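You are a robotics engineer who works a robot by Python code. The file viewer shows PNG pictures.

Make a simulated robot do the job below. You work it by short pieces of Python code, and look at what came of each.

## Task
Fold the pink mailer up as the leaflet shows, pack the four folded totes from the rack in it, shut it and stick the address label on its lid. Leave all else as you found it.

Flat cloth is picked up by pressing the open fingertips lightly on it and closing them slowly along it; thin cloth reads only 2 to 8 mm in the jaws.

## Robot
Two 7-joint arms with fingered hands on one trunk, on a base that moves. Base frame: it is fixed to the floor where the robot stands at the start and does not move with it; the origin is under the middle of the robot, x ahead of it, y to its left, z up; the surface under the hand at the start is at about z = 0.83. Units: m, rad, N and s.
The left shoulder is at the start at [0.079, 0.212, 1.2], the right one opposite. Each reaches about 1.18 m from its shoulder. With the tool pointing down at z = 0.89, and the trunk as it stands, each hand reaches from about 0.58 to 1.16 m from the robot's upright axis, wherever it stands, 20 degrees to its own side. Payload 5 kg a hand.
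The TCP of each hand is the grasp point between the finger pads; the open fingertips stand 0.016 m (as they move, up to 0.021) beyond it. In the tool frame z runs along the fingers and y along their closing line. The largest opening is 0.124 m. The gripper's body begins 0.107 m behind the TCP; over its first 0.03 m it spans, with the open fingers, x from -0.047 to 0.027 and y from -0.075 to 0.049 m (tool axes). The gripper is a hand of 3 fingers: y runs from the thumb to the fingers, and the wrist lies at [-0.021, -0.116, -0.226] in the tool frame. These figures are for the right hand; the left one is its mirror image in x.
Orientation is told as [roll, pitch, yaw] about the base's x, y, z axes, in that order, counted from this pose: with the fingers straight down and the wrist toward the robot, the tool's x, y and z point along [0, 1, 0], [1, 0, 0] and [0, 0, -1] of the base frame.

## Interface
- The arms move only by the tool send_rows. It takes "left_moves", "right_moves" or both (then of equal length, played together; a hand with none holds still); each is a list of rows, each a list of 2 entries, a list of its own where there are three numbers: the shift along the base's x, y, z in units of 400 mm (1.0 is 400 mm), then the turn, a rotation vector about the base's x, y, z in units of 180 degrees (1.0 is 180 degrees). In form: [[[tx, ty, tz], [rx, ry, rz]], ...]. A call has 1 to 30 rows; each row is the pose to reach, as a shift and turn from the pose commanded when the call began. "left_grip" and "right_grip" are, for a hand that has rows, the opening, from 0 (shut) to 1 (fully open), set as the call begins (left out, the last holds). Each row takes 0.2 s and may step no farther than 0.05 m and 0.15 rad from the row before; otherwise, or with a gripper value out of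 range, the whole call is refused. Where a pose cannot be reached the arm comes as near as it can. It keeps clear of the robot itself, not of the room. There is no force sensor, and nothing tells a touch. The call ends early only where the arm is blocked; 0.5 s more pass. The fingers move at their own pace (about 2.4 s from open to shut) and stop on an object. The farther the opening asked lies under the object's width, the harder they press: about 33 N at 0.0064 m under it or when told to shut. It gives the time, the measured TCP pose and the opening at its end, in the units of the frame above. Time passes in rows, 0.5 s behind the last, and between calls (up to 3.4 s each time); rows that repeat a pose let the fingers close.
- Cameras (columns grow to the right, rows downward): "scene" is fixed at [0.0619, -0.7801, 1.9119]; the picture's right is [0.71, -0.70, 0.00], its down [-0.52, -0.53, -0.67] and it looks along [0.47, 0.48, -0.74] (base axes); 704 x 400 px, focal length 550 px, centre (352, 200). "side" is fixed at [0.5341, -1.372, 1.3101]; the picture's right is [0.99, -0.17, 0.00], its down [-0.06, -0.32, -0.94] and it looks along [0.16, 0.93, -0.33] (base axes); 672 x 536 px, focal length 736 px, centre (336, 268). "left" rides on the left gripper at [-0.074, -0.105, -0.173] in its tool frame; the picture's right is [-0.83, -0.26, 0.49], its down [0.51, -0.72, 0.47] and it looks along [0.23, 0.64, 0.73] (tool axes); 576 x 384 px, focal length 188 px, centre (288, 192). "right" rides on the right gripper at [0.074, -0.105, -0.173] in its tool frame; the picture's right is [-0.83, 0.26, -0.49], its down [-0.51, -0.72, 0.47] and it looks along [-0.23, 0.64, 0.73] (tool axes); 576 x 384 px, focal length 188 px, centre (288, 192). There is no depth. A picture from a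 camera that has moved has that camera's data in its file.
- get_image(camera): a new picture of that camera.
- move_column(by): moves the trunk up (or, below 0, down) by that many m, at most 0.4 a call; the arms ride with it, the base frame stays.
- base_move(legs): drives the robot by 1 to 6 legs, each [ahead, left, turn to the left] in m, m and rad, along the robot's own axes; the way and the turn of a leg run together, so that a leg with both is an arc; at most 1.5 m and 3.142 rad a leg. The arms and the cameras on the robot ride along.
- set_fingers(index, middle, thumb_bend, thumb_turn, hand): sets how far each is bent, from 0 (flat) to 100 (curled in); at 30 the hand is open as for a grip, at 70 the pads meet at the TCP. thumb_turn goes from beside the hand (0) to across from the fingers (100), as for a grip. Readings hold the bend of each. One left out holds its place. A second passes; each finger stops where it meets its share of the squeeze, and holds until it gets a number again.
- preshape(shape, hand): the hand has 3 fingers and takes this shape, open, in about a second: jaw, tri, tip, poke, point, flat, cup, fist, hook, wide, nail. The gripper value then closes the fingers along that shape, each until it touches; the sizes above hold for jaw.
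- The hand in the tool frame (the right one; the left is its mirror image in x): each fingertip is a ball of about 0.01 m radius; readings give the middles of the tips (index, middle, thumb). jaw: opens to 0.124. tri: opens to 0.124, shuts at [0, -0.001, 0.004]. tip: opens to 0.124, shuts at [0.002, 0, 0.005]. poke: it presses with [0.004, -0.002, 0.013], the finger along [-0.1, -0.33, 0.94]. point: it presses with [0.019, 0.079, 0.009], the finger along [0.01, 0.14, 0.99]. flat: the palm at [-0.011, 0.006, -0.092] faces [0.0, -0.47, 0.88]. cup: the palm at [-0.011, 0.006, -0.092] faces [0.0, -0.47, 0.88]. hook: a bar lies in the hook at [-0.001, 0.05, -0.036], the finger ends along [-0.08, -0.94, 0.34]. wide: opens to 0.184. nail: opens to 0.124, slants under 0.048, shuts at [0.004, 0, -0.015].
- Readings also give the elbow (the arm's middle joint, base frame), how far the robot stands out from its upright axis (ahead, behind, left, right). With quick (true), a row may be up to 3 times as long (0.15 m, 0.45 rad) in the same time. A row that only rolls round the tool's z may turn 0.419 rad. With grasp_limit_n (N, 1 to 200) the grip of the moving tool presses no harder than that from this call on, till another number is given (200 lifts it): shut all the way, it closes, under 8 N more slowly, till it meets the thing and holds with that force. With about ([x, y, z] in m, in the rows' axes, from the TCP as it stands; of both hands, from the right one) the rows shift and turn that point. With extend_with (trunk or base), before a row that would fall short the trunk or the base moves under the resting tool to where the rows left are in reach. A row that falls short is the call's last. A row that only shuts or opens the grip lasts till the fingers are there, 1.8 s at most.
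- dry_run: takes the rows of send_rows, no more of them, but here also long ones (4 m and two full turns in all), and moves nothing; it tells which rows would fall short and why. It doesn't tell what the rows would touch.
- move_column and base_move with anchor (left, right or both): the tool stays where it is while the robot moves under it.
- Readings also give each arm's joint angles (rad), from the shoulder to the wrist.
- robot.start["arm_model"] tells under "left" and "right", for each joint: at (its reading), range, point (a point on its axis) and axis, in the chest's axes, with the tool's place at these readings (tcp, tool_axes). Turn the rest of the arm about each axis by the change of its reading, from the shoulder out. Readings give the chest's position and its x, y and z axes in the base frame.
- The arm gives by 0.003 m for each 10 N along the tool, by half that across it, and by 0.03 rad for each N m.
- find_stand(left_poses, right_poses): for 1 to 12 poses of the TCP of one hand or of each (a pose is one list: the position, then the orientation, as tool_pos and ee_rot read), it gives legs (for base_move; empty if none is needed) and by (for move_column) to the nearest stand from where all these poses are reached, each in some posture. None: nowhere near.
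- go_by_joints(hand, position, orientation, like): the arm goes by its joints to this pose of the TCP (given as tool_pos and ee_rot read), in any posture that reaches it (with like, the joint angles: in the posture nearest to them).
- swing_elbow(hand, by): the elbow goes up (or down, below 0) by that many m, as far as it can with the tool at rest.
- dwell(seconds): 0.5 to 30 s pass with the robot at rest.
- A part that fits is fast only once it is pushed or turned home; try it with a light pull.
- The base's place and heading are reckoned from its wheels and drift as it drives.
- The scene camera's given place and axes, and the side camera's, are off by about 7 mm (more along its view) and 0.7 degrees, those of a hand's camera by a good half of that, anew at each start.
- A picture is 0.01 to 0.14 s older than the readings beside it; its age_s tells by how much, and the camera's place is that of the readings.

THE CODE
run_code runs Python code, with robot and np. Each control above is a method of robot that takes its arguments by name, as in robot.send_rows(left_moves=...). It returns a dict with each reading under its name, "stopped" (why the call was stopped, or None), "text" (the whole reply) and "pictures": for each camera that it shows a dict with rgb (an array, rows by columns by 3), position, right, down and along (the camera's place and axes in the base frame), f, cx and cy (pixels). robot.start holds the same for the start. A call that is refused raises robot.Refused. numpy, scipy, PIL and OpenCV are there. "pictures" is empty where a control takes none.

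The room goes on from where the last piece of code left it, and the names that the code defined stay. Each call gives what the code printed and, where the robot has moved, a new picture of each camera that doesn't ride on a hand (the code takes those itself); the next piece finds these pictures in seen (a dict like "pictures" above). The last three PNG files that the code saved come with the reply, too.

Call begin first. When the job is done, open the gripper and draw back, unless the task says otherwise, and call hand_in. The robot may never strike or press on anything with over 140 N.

Request:
begin()

```text
The code runs in /workdir/runs/start0.
clock: 0.0
left_tool_pos: [0.8322, 0.0166, 1.0159]
left_ee_rot: [-0.001, -0.001, 0.0]
left_finger_gap: 0.1236
left_shape: jaw
left_bend: [30.0, 30.0, 30.0, 97.0]
left_fingertips: [[-0.0086, 0.0718, 0.0042], [0.0152, 0.071, 0.0046], [0.0, -0.0718, 0.0018]]
left_joint angles: [1.388, 0.005, -0.375, 1.702, 0.089, -1.901, 0.396]
left_elbow: [0.4647, 0.1998, 0.9153]
right_tool_pos: [0.6006, -0.3482, 1.0151]
right_ee_rot: [0.002, 0.0, -0.001]
right_finger_gap: 0.1236
right_shape: jaw
right_bend: [30.0, 30.0, 30.0, 97.0]
right_fingertips: [[0.0095, 0.0709, 0.0045], [-0.0168, 0.0715, 0.0048], [0.0, -0.0717, 0.0025]]
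right_joint angles: [1.061, 1.237, -0.293, 2.316, -2.087, 1.517, -2.349]
right_elbow: [0.194, -0.6599, 1.0754]
trunk travel left (down, up): [-0.395, 0.169]
robot x, y, heading: [0.0012, 0.0045, -0.003]
stands out: [0.928, 0.273, 0.284, 0.754]
chest position: [0.0627, 0.0013, 1.2113]
chest axes: [[0.8658, 0.0, -0.5004], [0.0, 1.0, 0.0], [0.5004, 0.0, 0.8658]]
at 0 s; pictures: scene, side
```

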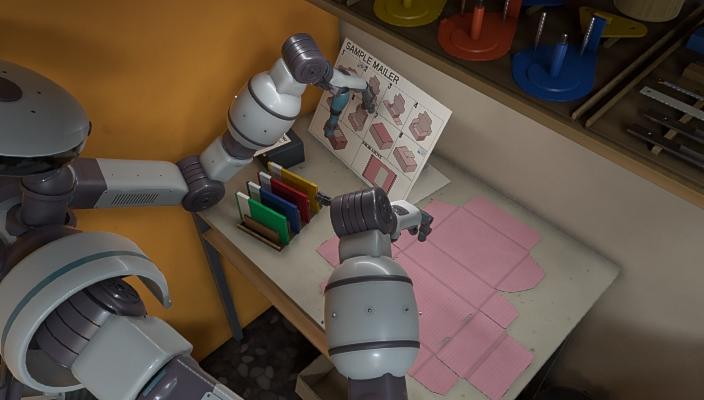

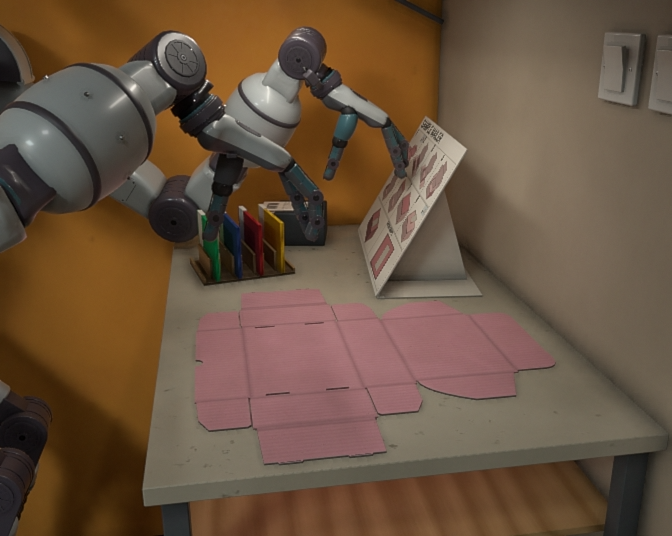

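```python
from PIL import Image
import cv2, json
def save(p,name,scale=1,crop=None):
    im=Image.fromarray(p['rgb'].astype(np.uint8))
    if crop: im=im.crop(crop)
    if scale!=1: im=im.resize((int(im.width*scale),int(im.height*scale)),Image.LANCZOS)
    im.save(name+'.png')
L=robot.get_image(camera='left'); R=robot.get_image(camera='right')
print(L.keys()); print(L['text'])
save(L['pictures']['left'],'l',2); save(R['pictures']['right'],'r',2)
print({k:v for k,v in L['pictures']['left'].items() if k!='rgb'})
print(robot.start.keys())
print(robot.start['arm_model'])
save(robot.start['pictures']['scene'],'s',4,(280,20,480,220))
```

```text
dict_keys(['stopped', 'text', 'taken', 'pictures'])
taken
{'position': array([ 0.7276, -0.0567,  1.1877]), 'right': array([-0.2628, -0.8297, -0.4924]), 'down': array([-0.7219,  0.5076, -0.4703]), 'along': array([ 0.6402,  0.2319, -0.7324]), 'f': 187.7, 'cx': 288.0, 'cy': 192.0, 'age_s': 0.044}
dict_keys(['stopped', 'text', 'clock', 'left_tool_pos', 'left_ee_rot', 'left_finger_gap', 'left_shape', 'left_bend', 'left_fingertips', 'left_joint angles', 'left_elbow', 'right_tool_pos', 'right_ee_rot', 'right_finger_gap', 'right_shape', 'right_bend', 'right_fingertips', 'right_joint angles', 'right_elbow', 'trunk travel left (down, up)', 'robot x, y, heading', 'stands out', 'chest position', 'chest axes', 'pictures', 'arm_model'])
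{'left': {'at': [1.38684, 0.00524, -0.37542, 1.70152, 0.08849, -1.90101, 0.39532], 'range': [[-1.15192, 2.96706], [-0.40143, 2.56563], [-2.56563, 2.56563], [0.03491, 2.51327], [-2.86234, 2.86234], [-2.00713, 2.00713], [-3.00197, 3.00197]], 'point': [[0.02, 0.1279, 0.0], [0.02, 0.2117, 0.0], [0.1611, 0.2125, -0.0263], [0.4965, 0.201, -0.0547], [0.5383, 0.148, 0.0745], [0.5511, 0.0386, 0.3539], [0.6017, 0.0386, 0.3324]], 'axis': [[0.0, -1.0, 0.0], [0.183, 0.0, 0.9831], [-0.9831, -0.0052, 0.183], [-0.0624, -0.9303, -0.3614], [-0.0425, 0.3643, -0.9303], [-0.1503, -0.9229, -0.3545], [-0.9206, -0.0001, 0.3905]], 'slides': [False, False, False, False, False, False, False], 'tcp': [0.7641, 0.0173, 0.2165], 'tool_axes': [[-0.0001, 1.0, 0.0], [0.8659, 0.0001, 0.5002], [0.5002, 0.0, -0.8659]]}, 'right': {'at': [1.06203, 1.23761, -0.29356, 2.31623, -2.08794, 1.51599, -2.35009], 'range': [[-1.15192, 2.96706], [-0.40143, 2.56563], [-2.56563, 2.56563], [0.03491, 2.51327], [-2.86234, 2.86234], [-2.00713, 2.00713], [-3.00197, 3.00197]], 'point': [[0.02, -0.128, 0.0], [0.02, -0.2117, 0.0], [0.061, -0.3474, -0.0229], [0.182, -0.6604, -0.051], [0.2525, -0.5827, 0.0502], [0.35, -0.3693, 0.2377], [0.4006, -0.3693, 0.2162]], 'axis': [[0.0, -1.0, 0.0], [-0.4872, 0.0, -0.8733], [0.2857, -0.945, -0.1594], [-0.649, -0.3131, 0.6934], [0.3244, 0.7105, 0.6245], [-0.2774, 0.7026, -0.6553], [0.9208, -0.0004, -0.3901]], 'slides': [False, False, False, False, False, False, False], 'tcp': [0.5631, -0.3481, 0.1004], 'tool_axes': [[0.0003, 1.0, -0.0003], [0.8657, -0.0001, 0.5006], [0.5006, -0.0004, -0.8657]]}}
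at 0 s; pictures: l.png, r.png, s.png
```

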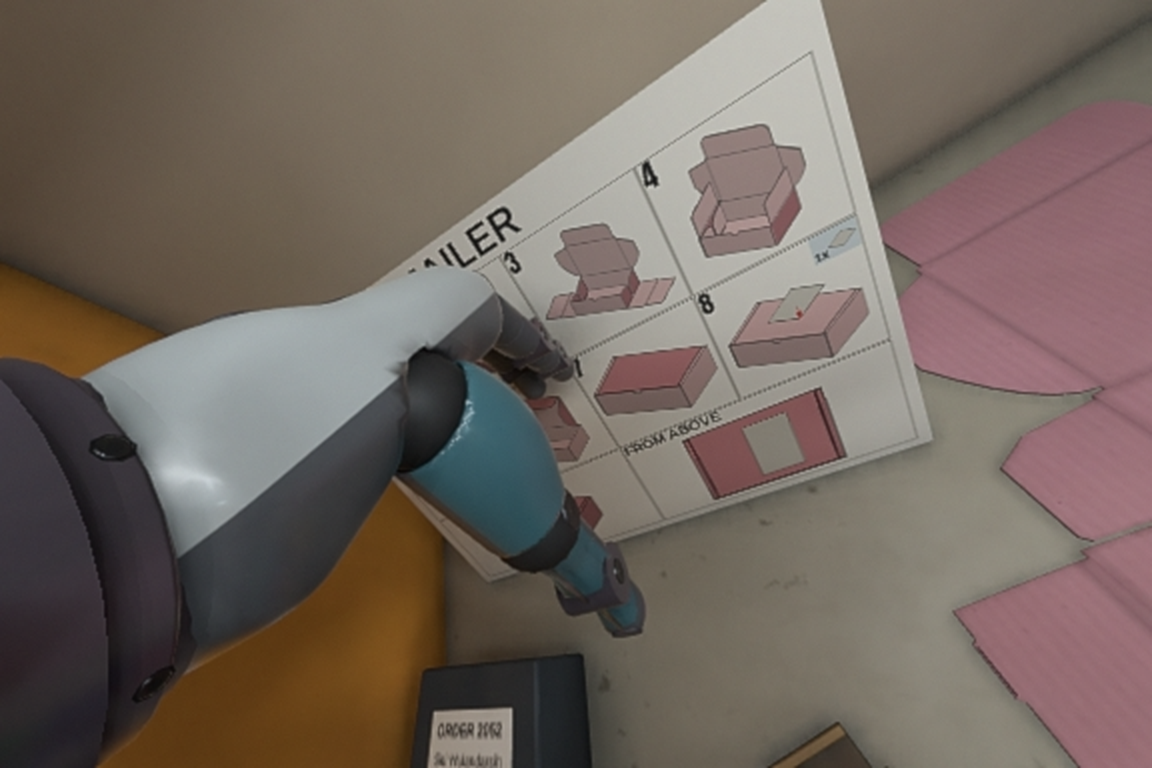

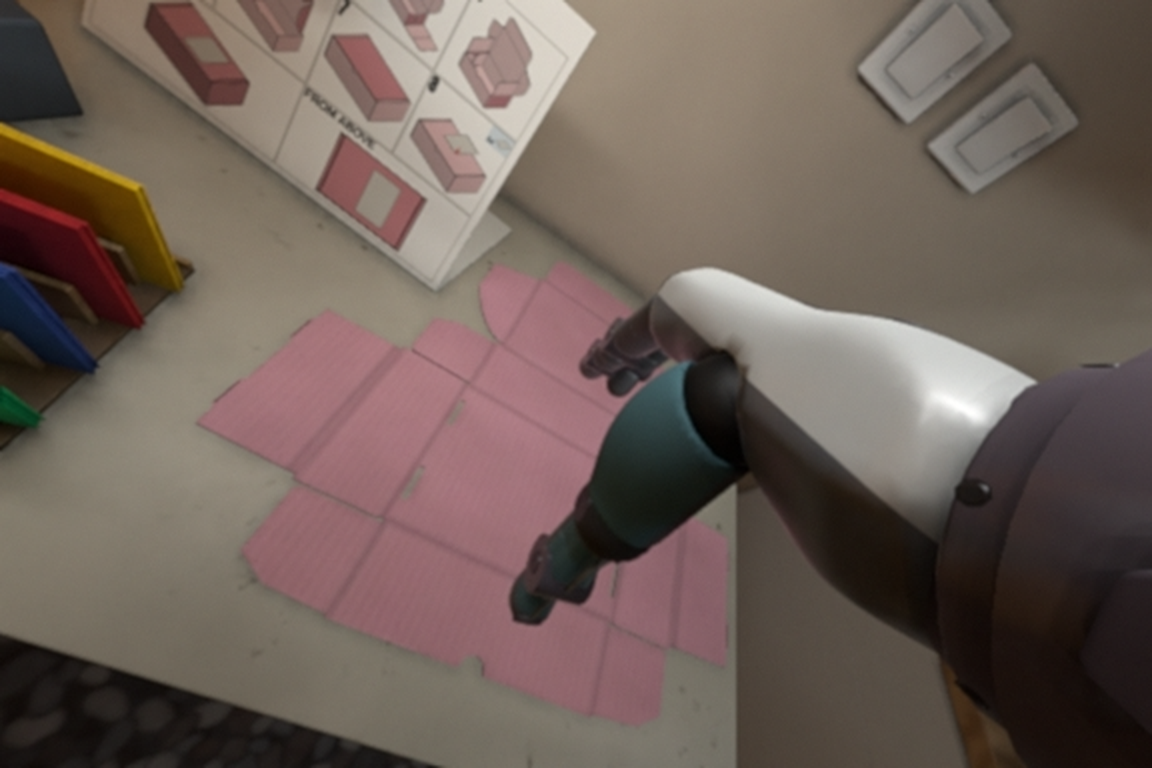

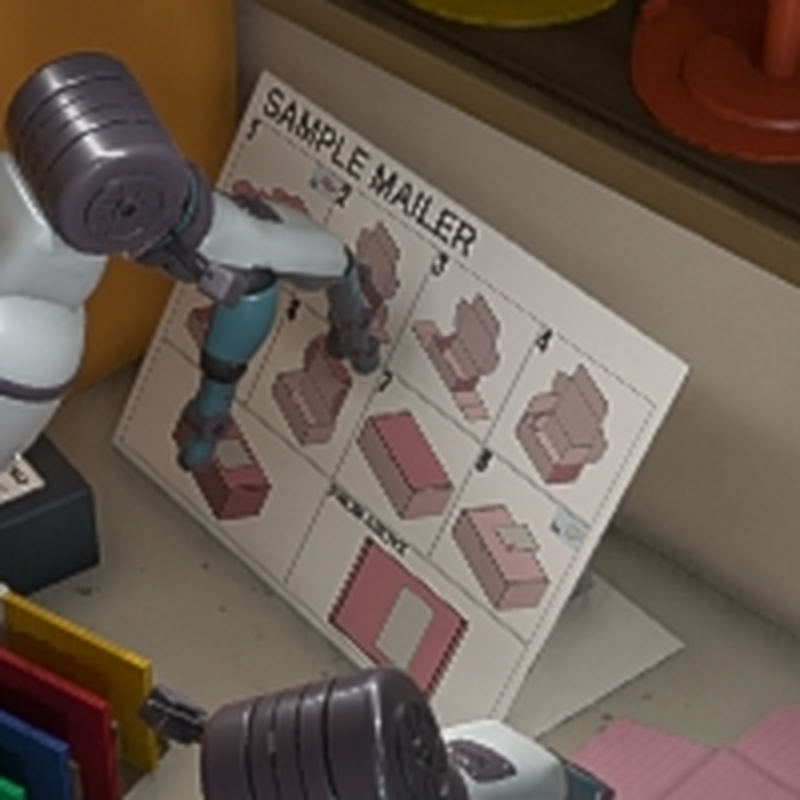

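```python
lib = r'''
import numpy as np, cv2, time
from PIL import Image, ImageDraw
from scipy.spatial.transform import Rotation as Rot, Slerp
np.set_printoptions(precision=4,suppress=True,linewidth=160)
R0=np.array([[0,1,0],[1,0,0],[0,0,-1.]]).T
def rpy2R(r): return Rot.from_euler('xyz',r).as_matrix()@R0
def R2rpy(R): return Rot.from_matrix(R@R0.T).as_euler('xyz')
def Rx(d): return Rot.from_euler('x',d,degrees=True).as_matrix()
def Ry(d): return Rot.from_euler('y',d,degrees=True).as_matrix()
def Rz(d): return Rot.from_euler('z',d,degrees=True).as_matrix()
A=lambda *a: np.array(a if len(a)>1 else a[0],float)
def unit(v): v=np.array(v,float); return v/np.linalg.norm(v)
def save(p,name,scale=1,crop=None):
    im=Image.fromarray((p['rgb'] if isinstance(p,dict) else p).astype(np.uint8))
    if crop: im=im.crop(crop)
    if scale!=1: im=im.resize((int(im.width*scale),int(im.height*scale)),Image.LANCZOS)
    im.save(name+'.png')
def ray(c,u,v):
    return unit(A(c['along'])+A(c['right'])*(u-c['cx'])/c['f']+A(c['down'])*(v-c['cy'])/c['f'])
def hit(c,u,v,z):
    d=ray(c,u,v); o=A(c['position']); return o+d*(z-o[2])/d[2]
def hitp(c,u,v,p0,n):
    d=ray(c,u,v); o=A(c['position']); return o+d*((A(p0)-o)@A(n))/(d@A(n))
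def proj(c,P):
    d=np.array(P,float)-A(c['position']); z=d@A(c['along'])
    return np.stack([c['cx']+c['f']*(d@A(c['right']))/z, c['cy']+c['f']*(d@A(c['down']))/z],-1)
def tri(*obs):
    M=np.zeros((3,3)); b=np.zeros(3)
    for c,u,v in obs:
        d=ray(c,u,v); Q=np.eye(3)-np.outer(d,d); M+=Q; b+=Q@A(c['position'])
    P=np.linalg.solve(M,b)
    return P,[np.round(proj(c,P)-A(u,v),1) for c,u,v in obs]
def ortho(c,x0,x1,y0,y1,z,res=0.001,grid=0.05):
    # top view: up = +x, left = +y
    xs=np.arange(x1,x0,-res); ys=np.arange(y1,y0,-res)
    Y,X=np.meshgrid(ys,xs); P=np.stack([X,Y,np.full_like(X,z)],-1)
    uv=proj(c,P).astype(np.float32)
    im=cv2.remap(np.ascontiguousarray(c['rgb']).astype(np.uint8),uv[...,0]-0.5,uv[...,1]-0.5,cv2.INTER_CUBIC)
    im[((P-A(c['position']))@A(c['along']))<0.01]=0
    if grid:
        ov=im.copy()
        for x in np.arange(np.ceil(x0/grid)*grid,x1,grid):
            r=int(round((x1-x)/res)); cv2.line(ov,(0,r),(im.shape[1],r),(0,255,255),1); cv2.putText(im,'%.2f'%x,(2,r-2),0,0.4,(255,255,0),1);cv2.putText(ov,'%.2f'%x,(2,r-2),0,0.4,(255,255,0),1)
        for y in np.arange(np.ceil(y0/grid)*grid,y1,grid):
            r=int(round((y1-y)/res)); cv2.line(ov,(r,0),(r,im.shape[0]),(0,255,255),1); cv2.putText(im,'%.2f'%y,(r+2,12),0,0.4,(255,255,0),1);cv2.putText(ov,'%.2f'%y,(r+2,12),0,0.4,(255,255,0),1)
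        im=cv2.addWeighted(im,0.75,ov,0.25,0)
    return im
'''
open('lib.py','w').write(lib); exec(lib)
sc=robot.start['pictures']['scene']; sd=robot.start['pictures']['side']
l0=L['pictures']['left']; r0=R['pictures']['right']
print('table corner far', tri((sc,621,267),(sd,669,436)))
print('leaflet top right', tri((sc,452,112),(sd,467,149)))
print('leaflet top left', tri((sc,346,38),(sd,425,116)))
print('leaflet foot', tri((sc,451,181),(sd,482,295)))
print('tab', tri((sc,539,238),(sd,555,365)))
save(ortho(sd,0.4,1.2,-0.7,0.45,0.83),'o1'); save(ortho(sc,0.4,1.2,-0.7,0.45,0.83),'o2'); save(ortho(r0,0.4,1.2,-0.7,0.45,0.83),'o3')
```

```text
table corner far (array([ 1.0506, -0.6896,  0.8334]), [array([ 1. , -1.1]), array([-2.4,  1.7])])
leaflet top right (array([ 0.9458, -0.2202,  1.0943]), [array([ 2.1, -2.5]), array([-3.5,  3. ])])
leaflet top left (array([0.9916, 0.1841, 1.0936]), [array([ 2. , -2.7]), array([-3.2,  2.8])])
leaflet foot (array([ 0.9858, -0.2285,  0.8382]), [array([ 1.7, -2.2]), array([-3.4,  2.6])])
tab (array([ 0.9896, -0.5048,  0.8374]), [array([ 2.2, -2.7]), array([-4.9,  3.6])])
at 0 s; pictures: o1.png, o2.png, o3.png
```

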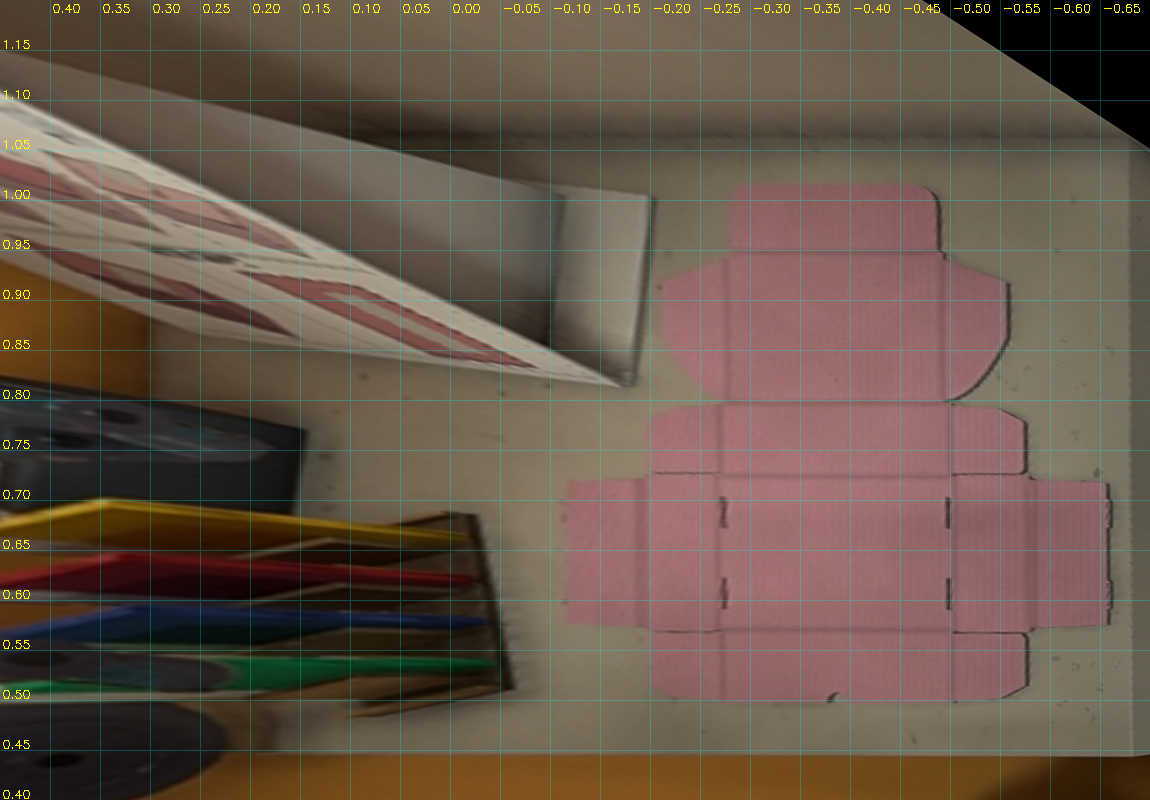

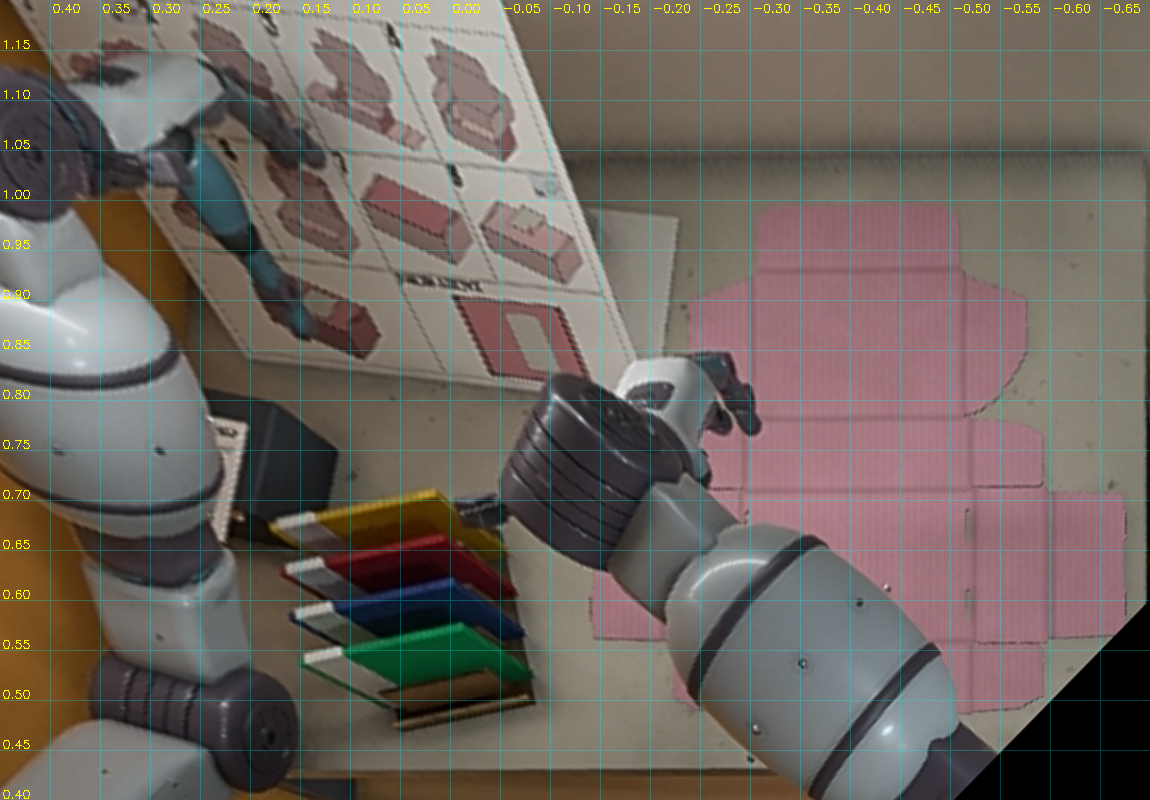

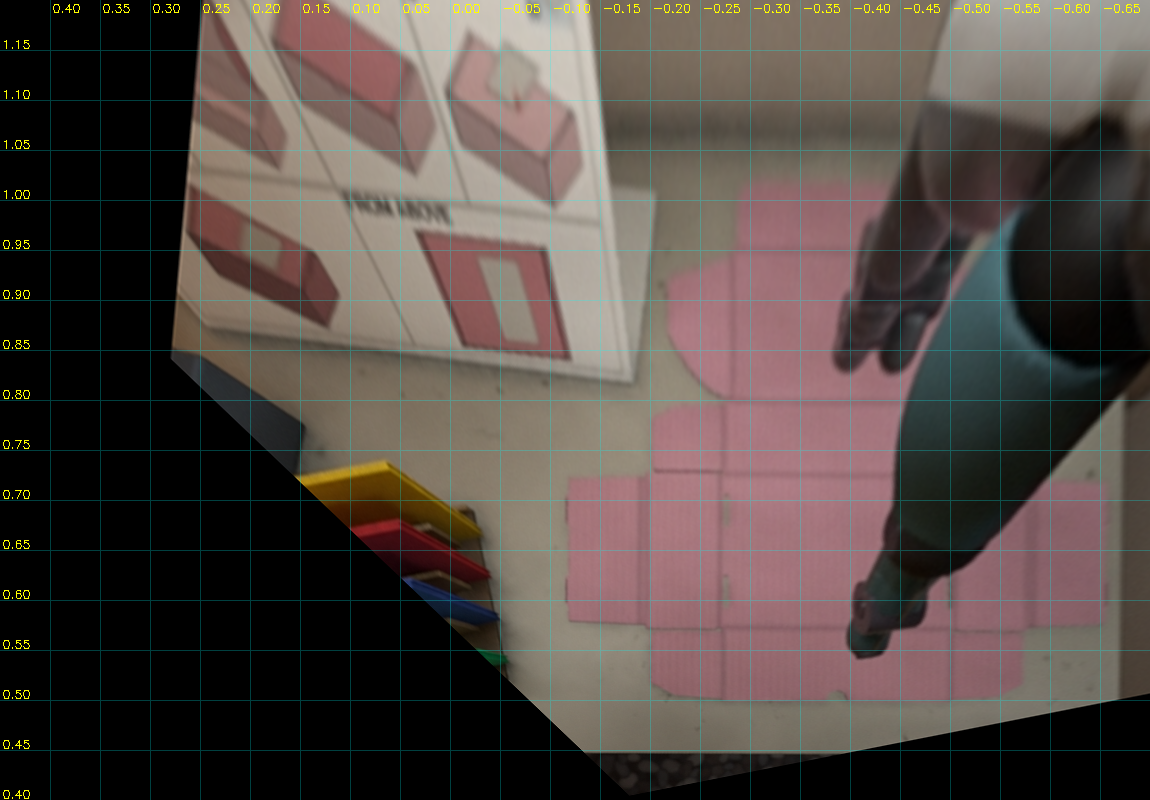

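```python
lib2 = r'''
ST={}; CMD={}
def upd(r,sync=()):
    for k,v in r.items():
        if k not in('pictures','text'): ST[k]=v
    for h in sync: CMD[h]=meas(h)
    return r
def meas(h): return A(ST[h+'_tool_pos']),rpy2R(ST[h+'_ee_rot'])
def tips(h):
    p,R=meas(h); return p+np.array(ST[h+'_fingertips'])@R.T
def status(hs=('left','right')):
    for h in hs:
        p,R=meas(h); e=p-CMD[h][0]; er=Rot.from_matrix(R@CMD[h][1].T).as_rotvec()
        print(h,'p',p,'rpy',np.degrees(ST[h+'_ee_rot']).round(1),'err mm',(e*1000).round(1),'deg',np.degrees(er).round(1),'gap',ST[h+'_finger_gap'],'bend',ST[h+'_bend'])
        print('    q',ST[h+'_joint angles'],'elbow',ST[h+'_elbow'])
def interp(a,b,t):
    rv=Rot.from_matrix(b[1]@a[1].T).as_rotvec()
    return a[0]+(b[0]-a[0])*t, Rot.from_rotvec(rv*t).as_matrix()@a[1]
def nsteps(a,b,dp,dr):
    return max(1,int(np.ceil(max(np.linalg.norm(b[0]-a[0])/dp,Rot.from_matrix(b[1]@a[1].T).magnitude()/dr)-1e-6)))
def torows(h,poses):
    p0,Rr=CMD[h]
    return [[((p-p0)/0.4).tolist(),(Rot.from_matrix(R@Rr.T).as_rotvec()/np.pi).tolist()] for p,R in poses]
def play(left=None,right=None,verbose=True,**kw):
    seq={h:s for h,s in(('left',left),('right',right)) if s is not None}
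    n=len(next(iter(seq.values())))
    for i in range(0,n,30):
        args=dict(kw)
        for h,s in seq.items(): args[h+'_moves']=torows(h,s[i:i+30])
        r=robot.send_rows(**args); upd(r)
        if r['stopped'] or 'short' in r['text']:
            print('STOPPED:',r['stopped']); print(r['text'][:700])
            for h in seq: CMD[h]=meas(h)
            raise RuntimeError('stopped')
        for h,s in seq.items(): CMD[h]=s[i:i+30][-1]
    return r
def norm_t(h,t,prev):
    if isinstance(t,tuple):
        p,R=t
    else: p,R=t,None
    return (prev[0] if p is None else A(p), prev[1] if R is None else R)
def plan(left=None,right=None,dp=0.03,dr=0.12,hold=0):
    way={h:(s if isinstance(s,list) else [s]) for h,s in(('left',left),('right',right)) if s is not None}
    cur={h:CMD[h] for h in way}; out={h:[] for h in way}
    for k in range(max(len(s) for s in way.values())):
        tg={h:norm_t(h,s[min(k,len(s)-1)],cur[h]) for h,s in way.items()}
        n=max(nsteps(cur[h],tg[h],dp,dr) for h in way)
        for h in way:
            out[h]+=[interp(cur[h],tg[h],(i+1)/n) for i in range(n)]; cur[h]=tg[h]
    for h in way: out[h]+=[cur[h]]*hold
    return out
def move(left=None,right=None,dp=0.03,dr=0.12,hold=0,**kw):
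    return play(**plan(left,right,dp,dr,hold),**kw)
def dry(left=None,right=None):
    way={h:(s if isinstance(s,list) else [s]) for h,s in(('left',left),('right',right)) if s is not None}
    args={}
    for h,s in way.items():
        cur=CMD[h]; o=[]
        for t in s: cur=norm_t(h,t,cur); o.append(cur)
        args[h+'_moves']=torows(h,o)
    return robot.dry_run(**args)
def grip(h,g,n=3,**kw):
    return play(**{h:[CMD[h]]*n},**{h+'_grip':g},**kw)
def rel(h,dx=0,dy=0,dz=0): return (CMD[h][0]+A(dx,dy,dz),CMD[h][1])
def cam(n):
    return robot.get_image(camera=n)['pictures'][n]
'''
open('lib2.py','w').write(lib2); exec(lib2)
upd(robot.start,('left','right'))
tg=(A(0.72,0.05,1.06),R0)
print(dry(left=tg))
```

```text
{'stopped': None, 'text': 'every row is in reach\nleft fingertips at the last pose, as now bent (base frame): [[0.791, 0.042, 1.055], [0.791, 0.067, 1.054], [0.648, 0.051, 1.057]]', 'every row is in reach': '', 'left fingertips at the last pose, as now bent (base frame)': [[0.791, 0.042, 1.055], [0.791, 0.067, 1.054], [0.648, 0.051, 1.057]], 'pictures': {}}
at 0 s; pictures: scene, side
```

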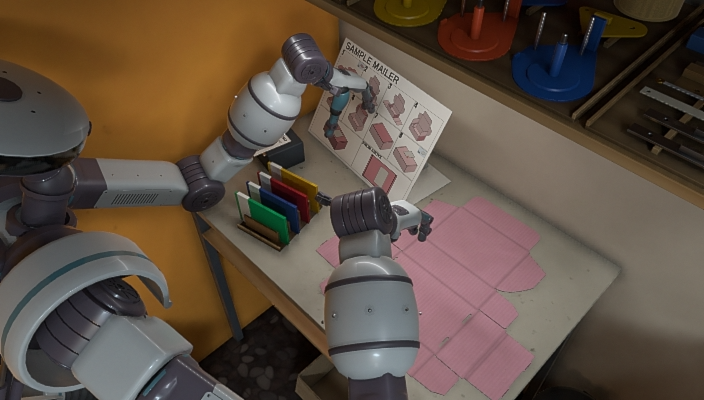

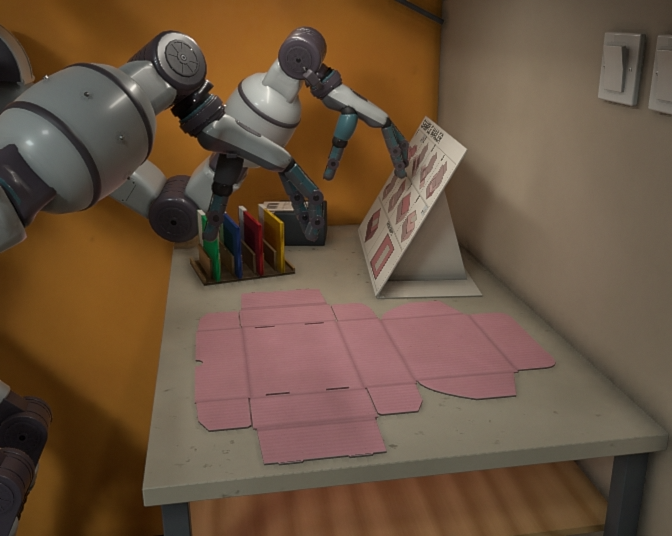

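```python
move(left=(A(0.78,0.07,1.06),Rz(25)@R0)); status()
l1=cam('left'); save(l1,'l',2)
```

```text
STOPPED: stopped in row 2 (left hand): the arm was blocked; the commanded pose is now the measured one
clock: 1.1
left_tool_pos: [0.8128, 0.0334, 1.0276]
left_ee_rot: [-0.004, 0.0, 0.149]
left_finger_gap: 0.1237
left_shape: jaw
left_bend: [30.0, 30.0, 30.0, 97.0]
left_fingertips: [[-0.0086, 0.0718, 0.0042], [0.0167, 0.0717, 0.0053], [0.0, -0.0718, 0.0018]]
left_joint angles: [1.407, 0.065, -0.436, 1.761, 0.089, -1.988, 0.567]
left_elbow: [0.4683, 0.2273, 0.9226]
right_tool_pos: [0.601, -0.3485, 1.0146]
right_ee_rot: [0.002, 0.0, -0.001]
right_finger_gap: 0.1238
right_shape: jaw
right_bend: [30.0, 30.0, 30.0, 97.0]
right_fingertips: [[0.0095, 0.0709, 0.0045], [-0.0168, 0.0715, 0.0048], [0.0, -0.0717, 0.0025]]
right_joint angles: [1.063, 1.237, -0.293, 2.316, -2.087, 1.517, -2.349]
right_elbow:
Traceback (most recent call last):
  File "code4", line 2, in <module>
    move(left=(A(0.78,0.07,1.06),Rz(25)@R0)); status()
    ~~~~^^^^^^^^^^^^^^^^^^^^^^^^^^^^^^^^^^^^
RuntimeError: stopped
at 1 s; pictures: scene, side
```

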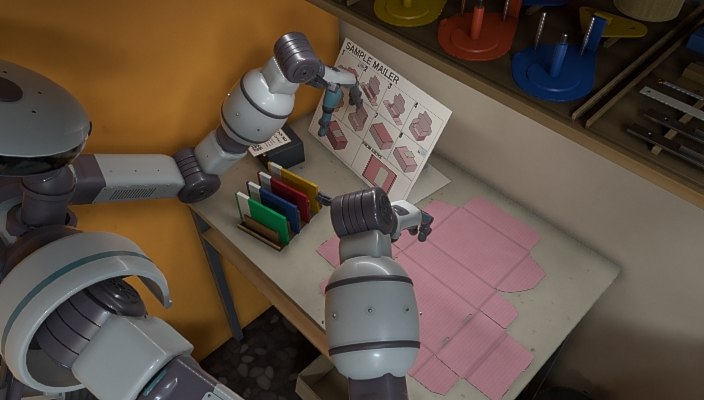

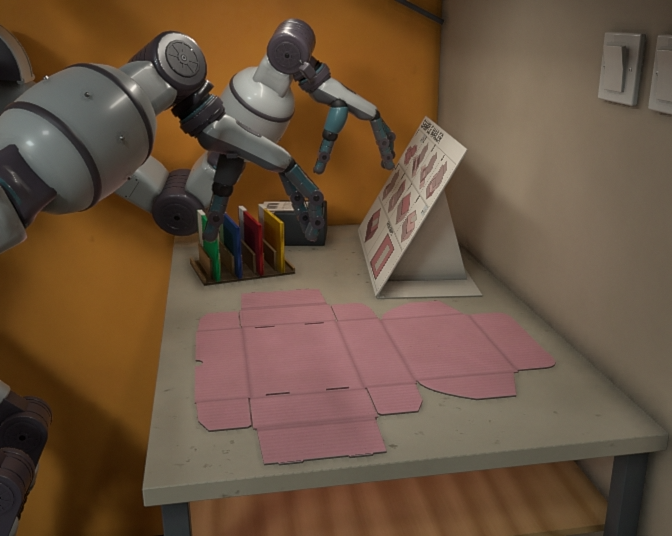

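```python
sc=seen['scene']; sd=seen['side']
for z in (1.35,1.4,1.45,1.5,1.55):
    print(z,hit(sc,704,193,z),hit(sc,580,128,z),hit(sc,330,8,z))
print('wall corner', hit(sd,440,222,0.83), hit(sd,200,222,0.83))
print('bracket',hitp(sd,442,20,(1.06,0,0),(1,0,0)))
print('yellow top near',tri((sc,318,187),(sd,284,222)), 'green',tri((sc,286,218),(sd,218,232)))
save(sc,'s',3,(200,20,480,280)); save(sd,'d',4,(150,150,400,310))
save(cam('left'),'l',2)
```

```text
1.35 [ 0.7732 -0.7532  1.35  ] [ 0.7736 -0.561   1.35  ] [ 0.7445 -0.0208  1.35  ]
1.4 [ 0.7099 -0.7556  1.4   ] [ 0.7103 -0.5805  1.4   ] [ 0.6838 -0.0883  1.4   ]
1.45 [ 0.6466 -0.758   1.45  ] [ 0.6469 -0.6     1.45  ] [ 0.623  -0.1559  1.45  ]
1.5 [ 0.5833 -0.7604  1.5   ] [ 0.5836 -0.6195  1.5   ] [ 0.5623 -0.2235  1.5   ]
1.55 [ 0.52   -0.7628  1.55  ] [ 0.5203 -0.639   1.55  ] [ 0.5015 -0.291   1.55  ]
wall corner [1.0776 0.2873 0.83  ] [0.5027 0.3867 0.83  ]
bracket [1.06   0.2878 1.2953]
yellow top near (array([ 0.6545, -0.0648,  0.9403]), [array([ 2.3, -3.5]), array([-4.5,  3.2])]) green (array([ 0.5354, -0.0826,  0.9339]), [array([ 1.7, -2.8]), array([-3.5,  2.4])])
at 1 s; pictures: s.png, d.png, l.png
```

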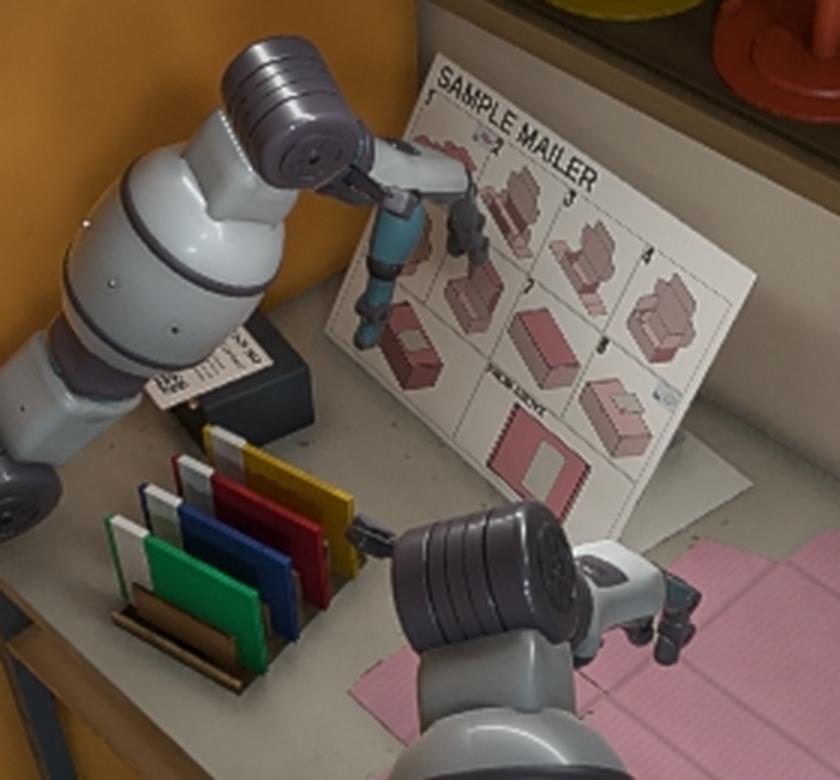

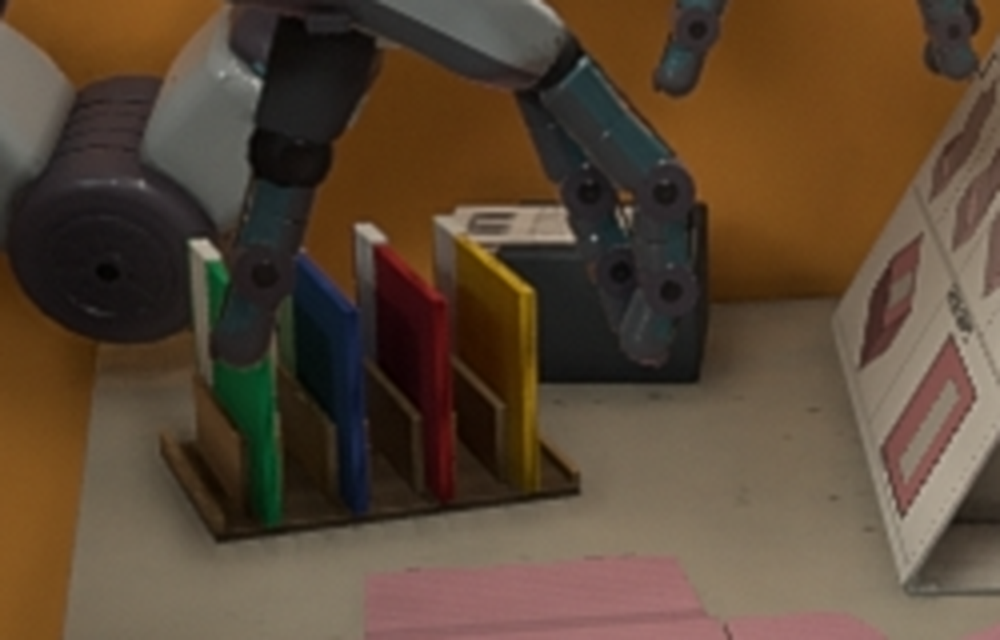

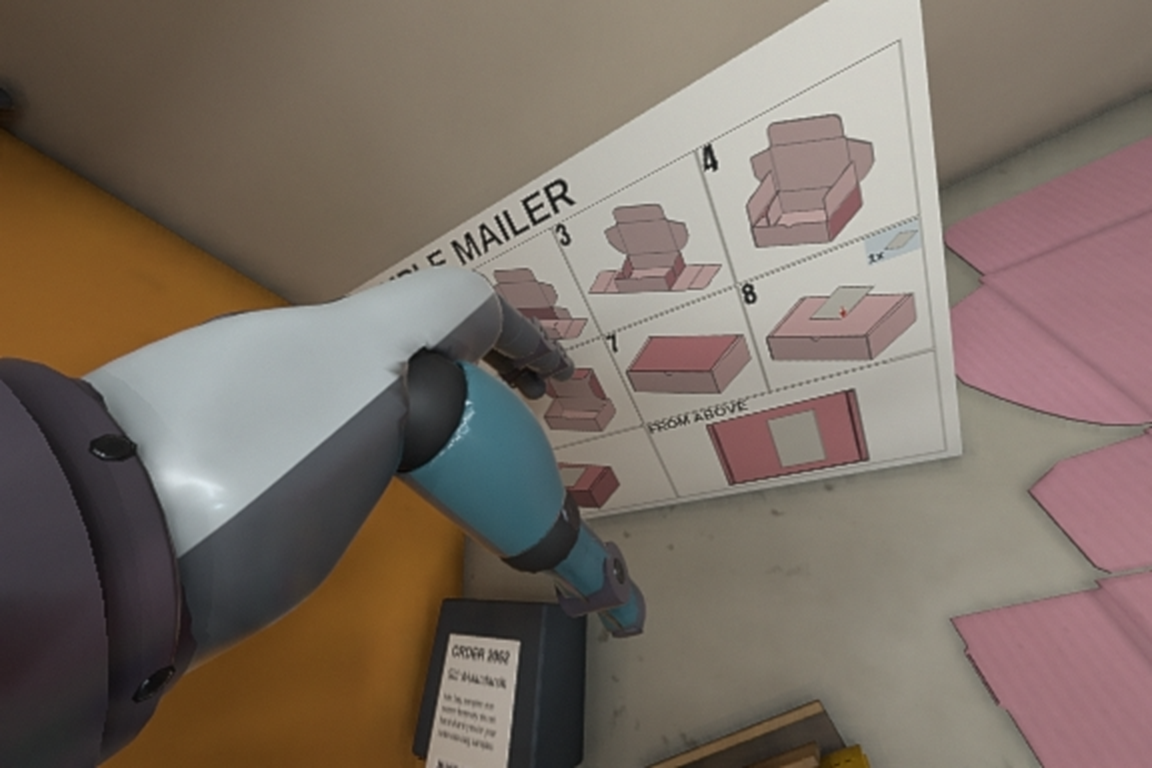

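```python
lib3=r'''
AM=robot.start['arm_model']
def chest(): return A(ST['chest position']),np.array(ST['chest axes']).T
def rodr(a,t):
    K=np.array([[0,-a[2],a[1]],[a[2],0,-a[0]],[-a[1],a[0],0]]); return np.eye(3)+np.sin(t)*K+(1-np.cos(t))*K@K
_M={h:(np.array(AM[h]['at']),np.array(AM[h]['point']),np.array([unit(a) for a in AM[h]['axis']]),A(AM[h]['tcp']),np.array(AM[h]['tool_axes']).T,np.array(AM[h]['range'])) for h in('left','right')}
def fk(h,q,ch=None):
    at,P,Ax,tcp,TA,rg=_M[h]; cp,cR=ch or chest()
    R=cR.copy(); t=cp.copy(); pts=[];axs=[]
    for i in range(7):
        p=R@P[i]+t; a=R@Ax[i]; pts.append(p); axs.append(a)
        Q=rodr(a,q[i]-at[i]); R=Q@R; t=Q@(t-p)+p
    return R@tcp+t,R@TA,np.array(pts),np.array(axs)
def ik(h,p,R,q0,ch=None,it=60,null=0.0):
    q=np.array(q0,float); rg=_M[h][5]
    for k in range(it):
        pp,RR,pts,axs=fk(h,q,ch)
        e=np.r_[p-pp,0.3*Rot.from_matrix(R@RR.T).as_rotvec()]
        if np.linalg.norm(e)<2e-4: break
        J=np.vstack([np.cross(axs,pp-pts).T,0.3*axs.T])
        fr=np.ones(7)
        for _ in range(2):
            Jf=J*fr; dq=Jf.T@np.linalg.solve(Jf@Jf.T+1e-4*np.eye(6),e)
            bad=((q>=rg[:,1]-0.031)&(dq>0))|((q<=rg[:,0]+0.031)&(dq<0))
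            if not bad.any(): break
            fr[bad]=0
        s=np.abs(dq).max(); q=np.clip(q+dq*min(1,0.3/max(s,1e-9)),rg[:,0]+0.03,rg[:,1]-0.03)
    return q,np.linalg.norm(e)
'''
open('lib3.py','w').write(lib3); exec(lib3)
for h in('left','right'):
    p,Rr,pts,axs=fk(h,ST[h+'_joint angles']); print(p,meas(h)[0],pts)
r=upd(robot.base_move(legs=[[-0.16,-0.05,0]]),('left','right')); print(r['text'])
```

```text
[0.8138 0.0346 1.0282] [0.8128 0.0334 1.0276] [[0.0803 0.1287 1.2012]
 [0.0803 0.2125 1.2013]
 [0.1909 0.2219 1.1103]
 [0.4704 0.2286 0.9226]
 [0.5639 0.1678 1.0165]
 [0.6962 0.0397 1.2537]
 [0.7289 0.0444 1.2097]]
[ 0.6008 -0.347   1.0165] [ 0.601  -0.3485  1.0146] [[ 0.0803 -0.1272  1.2011]
 [ 0.0804 -0.2109  1.2011]
 [ 0.1045 -0.3465  1.1606]
 [ 0.1954 -0.6594  1.0755]
 [ 0.307  -0.5818  1.128 ]
 [ 0.4851 -0.3685  1.242 ]
 [ 0.5181 -0.3684  1.1981]]
clock: 3.2
left_tool_pos: [0.6546, -0.0181, 1.0268]
left_ee_rot: [-0.005, -0.001, 0.145]
left_finger_gap: 0.1237
left_shape: jaw
left_bend: [30.0, 30.0, 30.0, 97.0]
left_fingertips: [[-0.0086, 0.0718, 0.0042], [0.0167, 0.0717, 0.0053], [0.0, -0.0718, 0.0018]]
left_joint angles: [1.408, 0.065, -0.436, 1.759, 0.089, -1.988, 0.567]
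left_elbow: [0.3125, 0.1747, 0.921]
right_tool_pos: [0.4404, -0.3993, 1.015]
right_ee_rot: [0.0, 0.002, -0.003]
right_finger_gap: 0.1238
right_shape: jaw
right_bend: [30.0, 30.0, 30.0, 97.0]
right_fingertips: [[0.0095, 0.0709, 0.0045], [-0.0168, 0.0715, 0.0048], [0.0, -0.0717, 0.0025]]
right_joint angles: [1.061, 1.237, -0.293, 2.316, -2.087, 1.515, -2.349]
right_elbow: [0.0318, -0.7116, 1.0744]
trunk travel left (down, up): [-0.395, 0.169]
robot x, y, heading: [-0.1592, -0.048, -0.003]
stands out: [0.908, 0.272, 0.301, 0.754]
chest position: [-0.0956, -0.0486, 1.2098]
chest axes: [[0.8655, -0.0032, -0.5009], [0.0035, 1.0, -0.0002], [0.5009, -0.0016, 0.8655]]
at 3 s; pictures: scene, side
```

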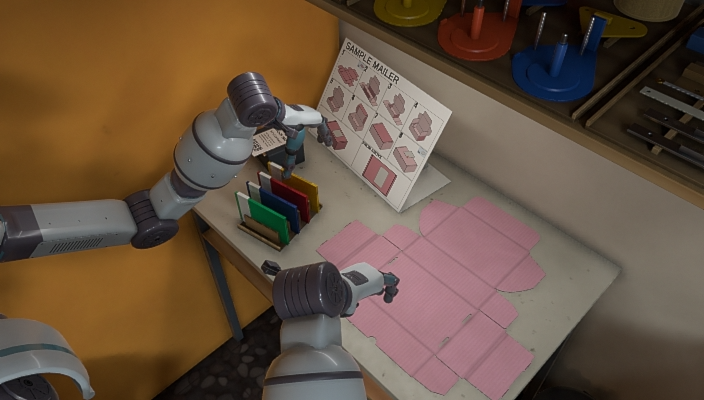

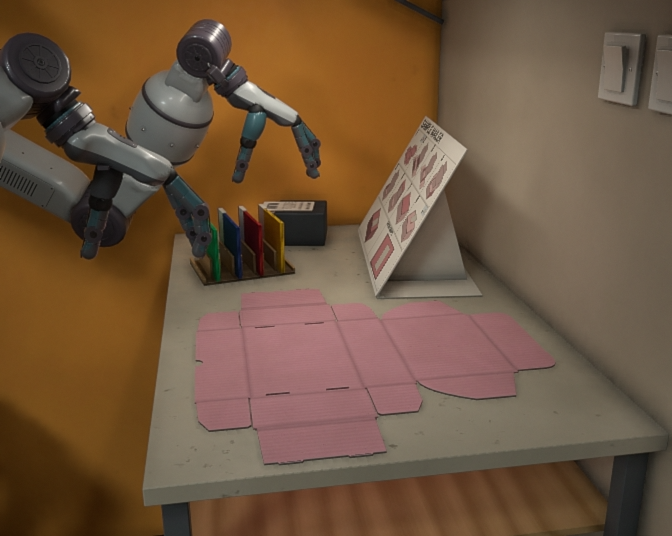

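```python
ref=dict(seen)
r=upd(robot.base_move(legs=[[0,-0.31,0]]),('left','right')); print(r['stopped'],r['robot x, y, heading']); status()
l1=cam('left'); save(l1,'l',2)
```

```text
stopped in leg 1: the robot was blocked (the scanner: something stands in the base's way); the commanded pose is now the measured one [-0.162, -0.2809, -0.009]
left p [ 0.6533 -0.2494  1.0277] rpy [-0.3 -0.1  8.3] err mm [0. 0. 0.] deg [0. 0. 0.] gap 0.1237 bend [30.0, 30.0, 30.0, 97.0]
    q [1.408, 0.065, -0.436, 1.759, 0.089, -1.988, 0.567] elbow [0.3117, -0.0568, 0.9211]
right p [ 0.4389 -0.6291  1.0152] rpy [ 0.   0.1 -0.2] err mm [0. 0. 0.] deg [0. 0. 0.] gap 0.1238 bend [30.0, 30.0, 30.0, 97.0]
    q [1.063, 1.237, -0.293, 2.316, -2.087, 1.517, -2.349] elbow [0.0356, -0.9446, 1.0747]
at 10 s; pictures: scene, side, l.png
```

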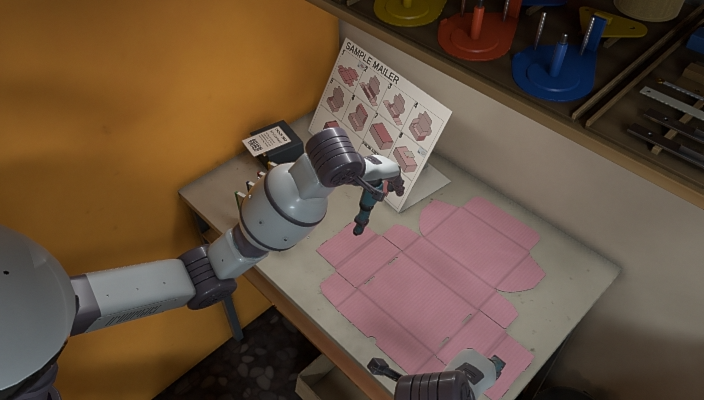

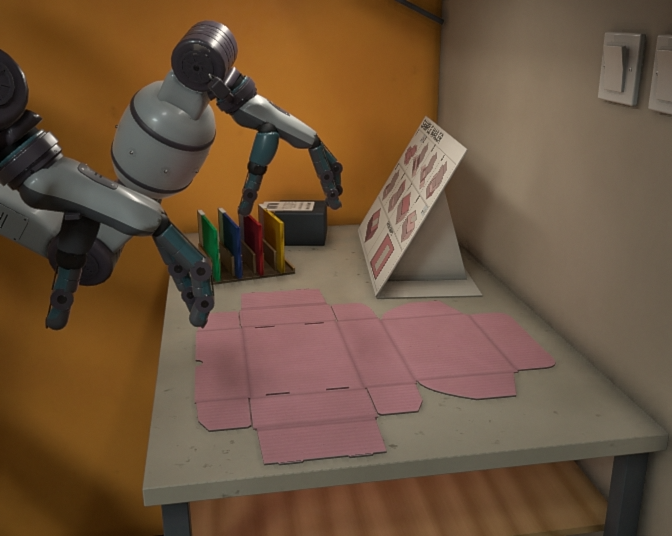

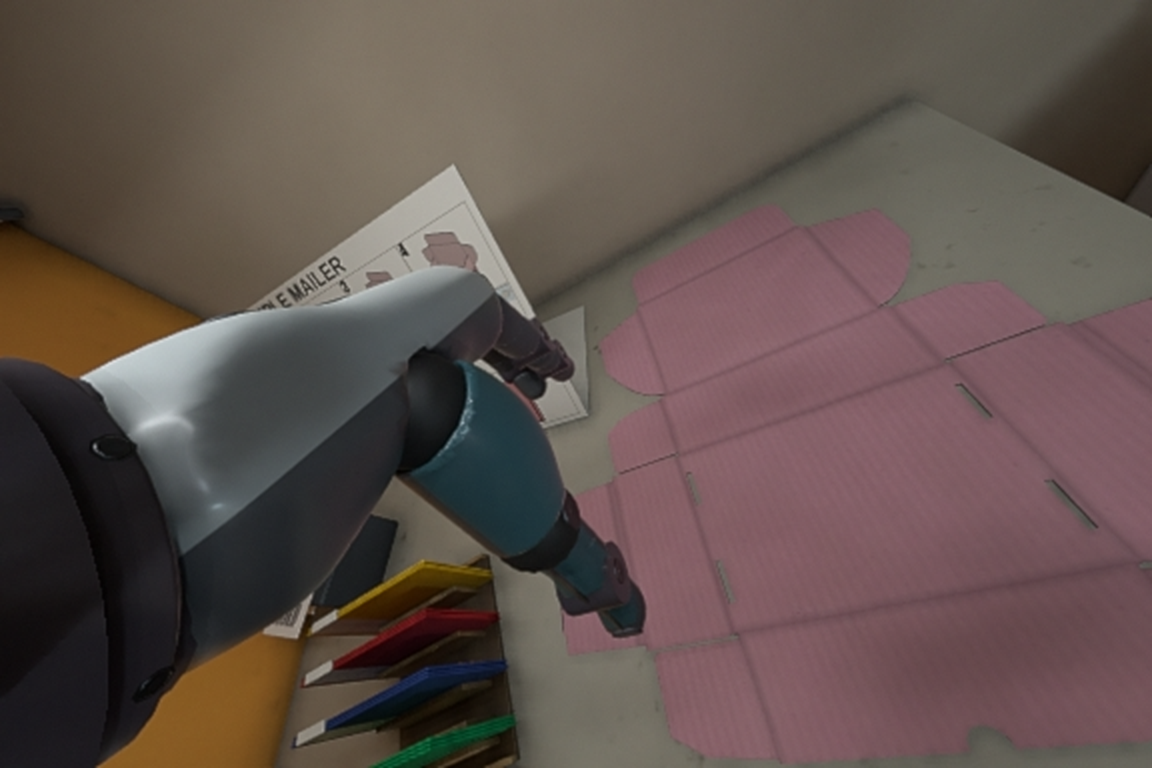

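```python
tg=(A(0.50,-0.50,1.02),Rz(50)@R0)
q,e=ik('right',*tg,ST['right_joint angles']); print(q,e,fk('right',q)[2][[3,5]])
move(right=tg,dp=0.02,dr=0.08); status()
r1=cam('right'); save(r1,'r',2)
```

```text
[ 2.3488  1.181  -1.7609  2.1136 -1.604   0.9257 -2.972 ] 0.02859877260798239 [[ 0.1271 -0.9218  1.2465]
 [ 0.423  -0.592   1.2456]]
STOPPED: None
clock: 12.7
left_tool_pos: [0.6531, -0.2494, 1.0285]
left_ee_rot: [-0.005, 0.001, 0.145]
left_finger_gap: 0.1237
left_shape: jaw
left_bend: [30.0, 30.0, 30.0, 97.0]
left_fingertips: [[-0.0086, 0.0718, 0.0042], [0.0167, 0.0717, 0.0053], [0.0, -0.0718, 0.0018]]
left_joint angles: [1.407, 0.065, -0.436, 1.759, 0.089, -1.988, 0.567]
left_elbow: [0.31, -0.0529, 0.9193]
right_tool_pos: [0.4926, -0.517, 1.0192]
right_ee_rot: [-0.001, -0.001, 0.765]
right_finger_gap: 0.1239
right_shape: jaw
right_bend: [30.0, 30.0, 30.0, 97.0]
right_fingertips: [[0.0095, 0.0709, 0.0045], [-0.0168, 0.0715, 0.0048], [0.0, -0.0717, 0.0025]]
right_joint angles: [1.768, 1.182, -1.08, 2.101, -1.663, 1.152, -3.012]
right_e
Traceback (most recent call last):
  File "code8", line 4, in <module>
    move(right=tg,dp=0.02,dr=0.08); status()
    ~~~~^^^^^^^^^^^^^^^^^^^^^^^^^^
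RuntimeError: stopped
at 13 s; pictures: scene, side
```

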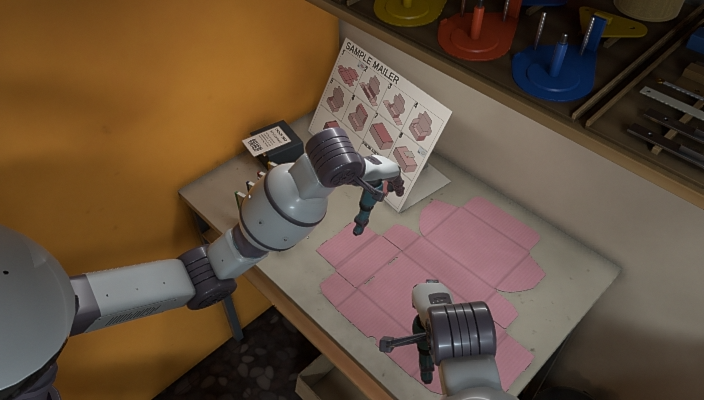

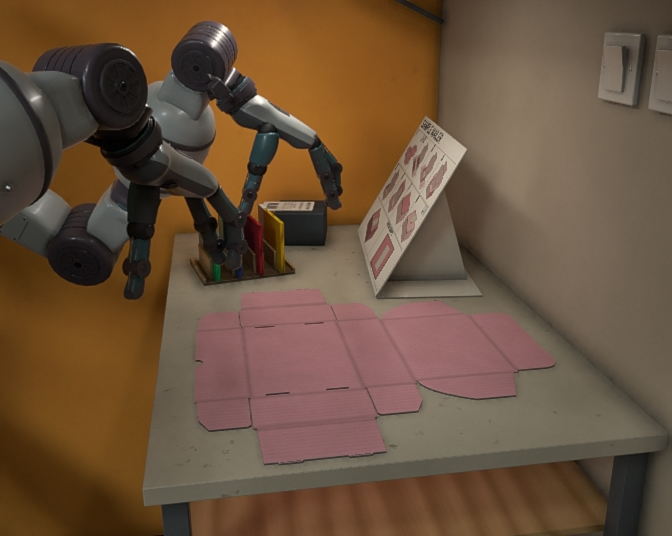

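```python
r1=cam('right'); save(r1,'r',2)
save(ortho(r1,-0.6,1.2,-1.4,0.4,0.0,res=0.002,grid=0.2),'o1')
status()
```

```text
left p [ 0.6531 -0.2494  1.0285] rpy [-0.3  0.1  8.3] err mm [-0.2  0.   0.8] deg [-0.   0.1  0. ] gap 0.1237 bend [30.0, 30.0, 30.0, 97.0]
    q [1.407, 0.065, -0.436, 1.759, 0.089, -1.988, 0.567] elbow [0.31, -0.0529, 0.9193]
right p [ 0.4926 -0.517   1.0192] rpy [-0.1 -0.1 43.8] err mm [0. 0. 0.] deg [0. 0. 0.] gap 0.1239 bend [30.0, 30.0, 30.0, 97.0]
    q [1.768, 1.182, -1.08, 2.101, -1.663, 1.152, -3.012] elbow [0.1203, -0.9248, 1.1483]
at 13 s; pictures: r.png, o1.png
```

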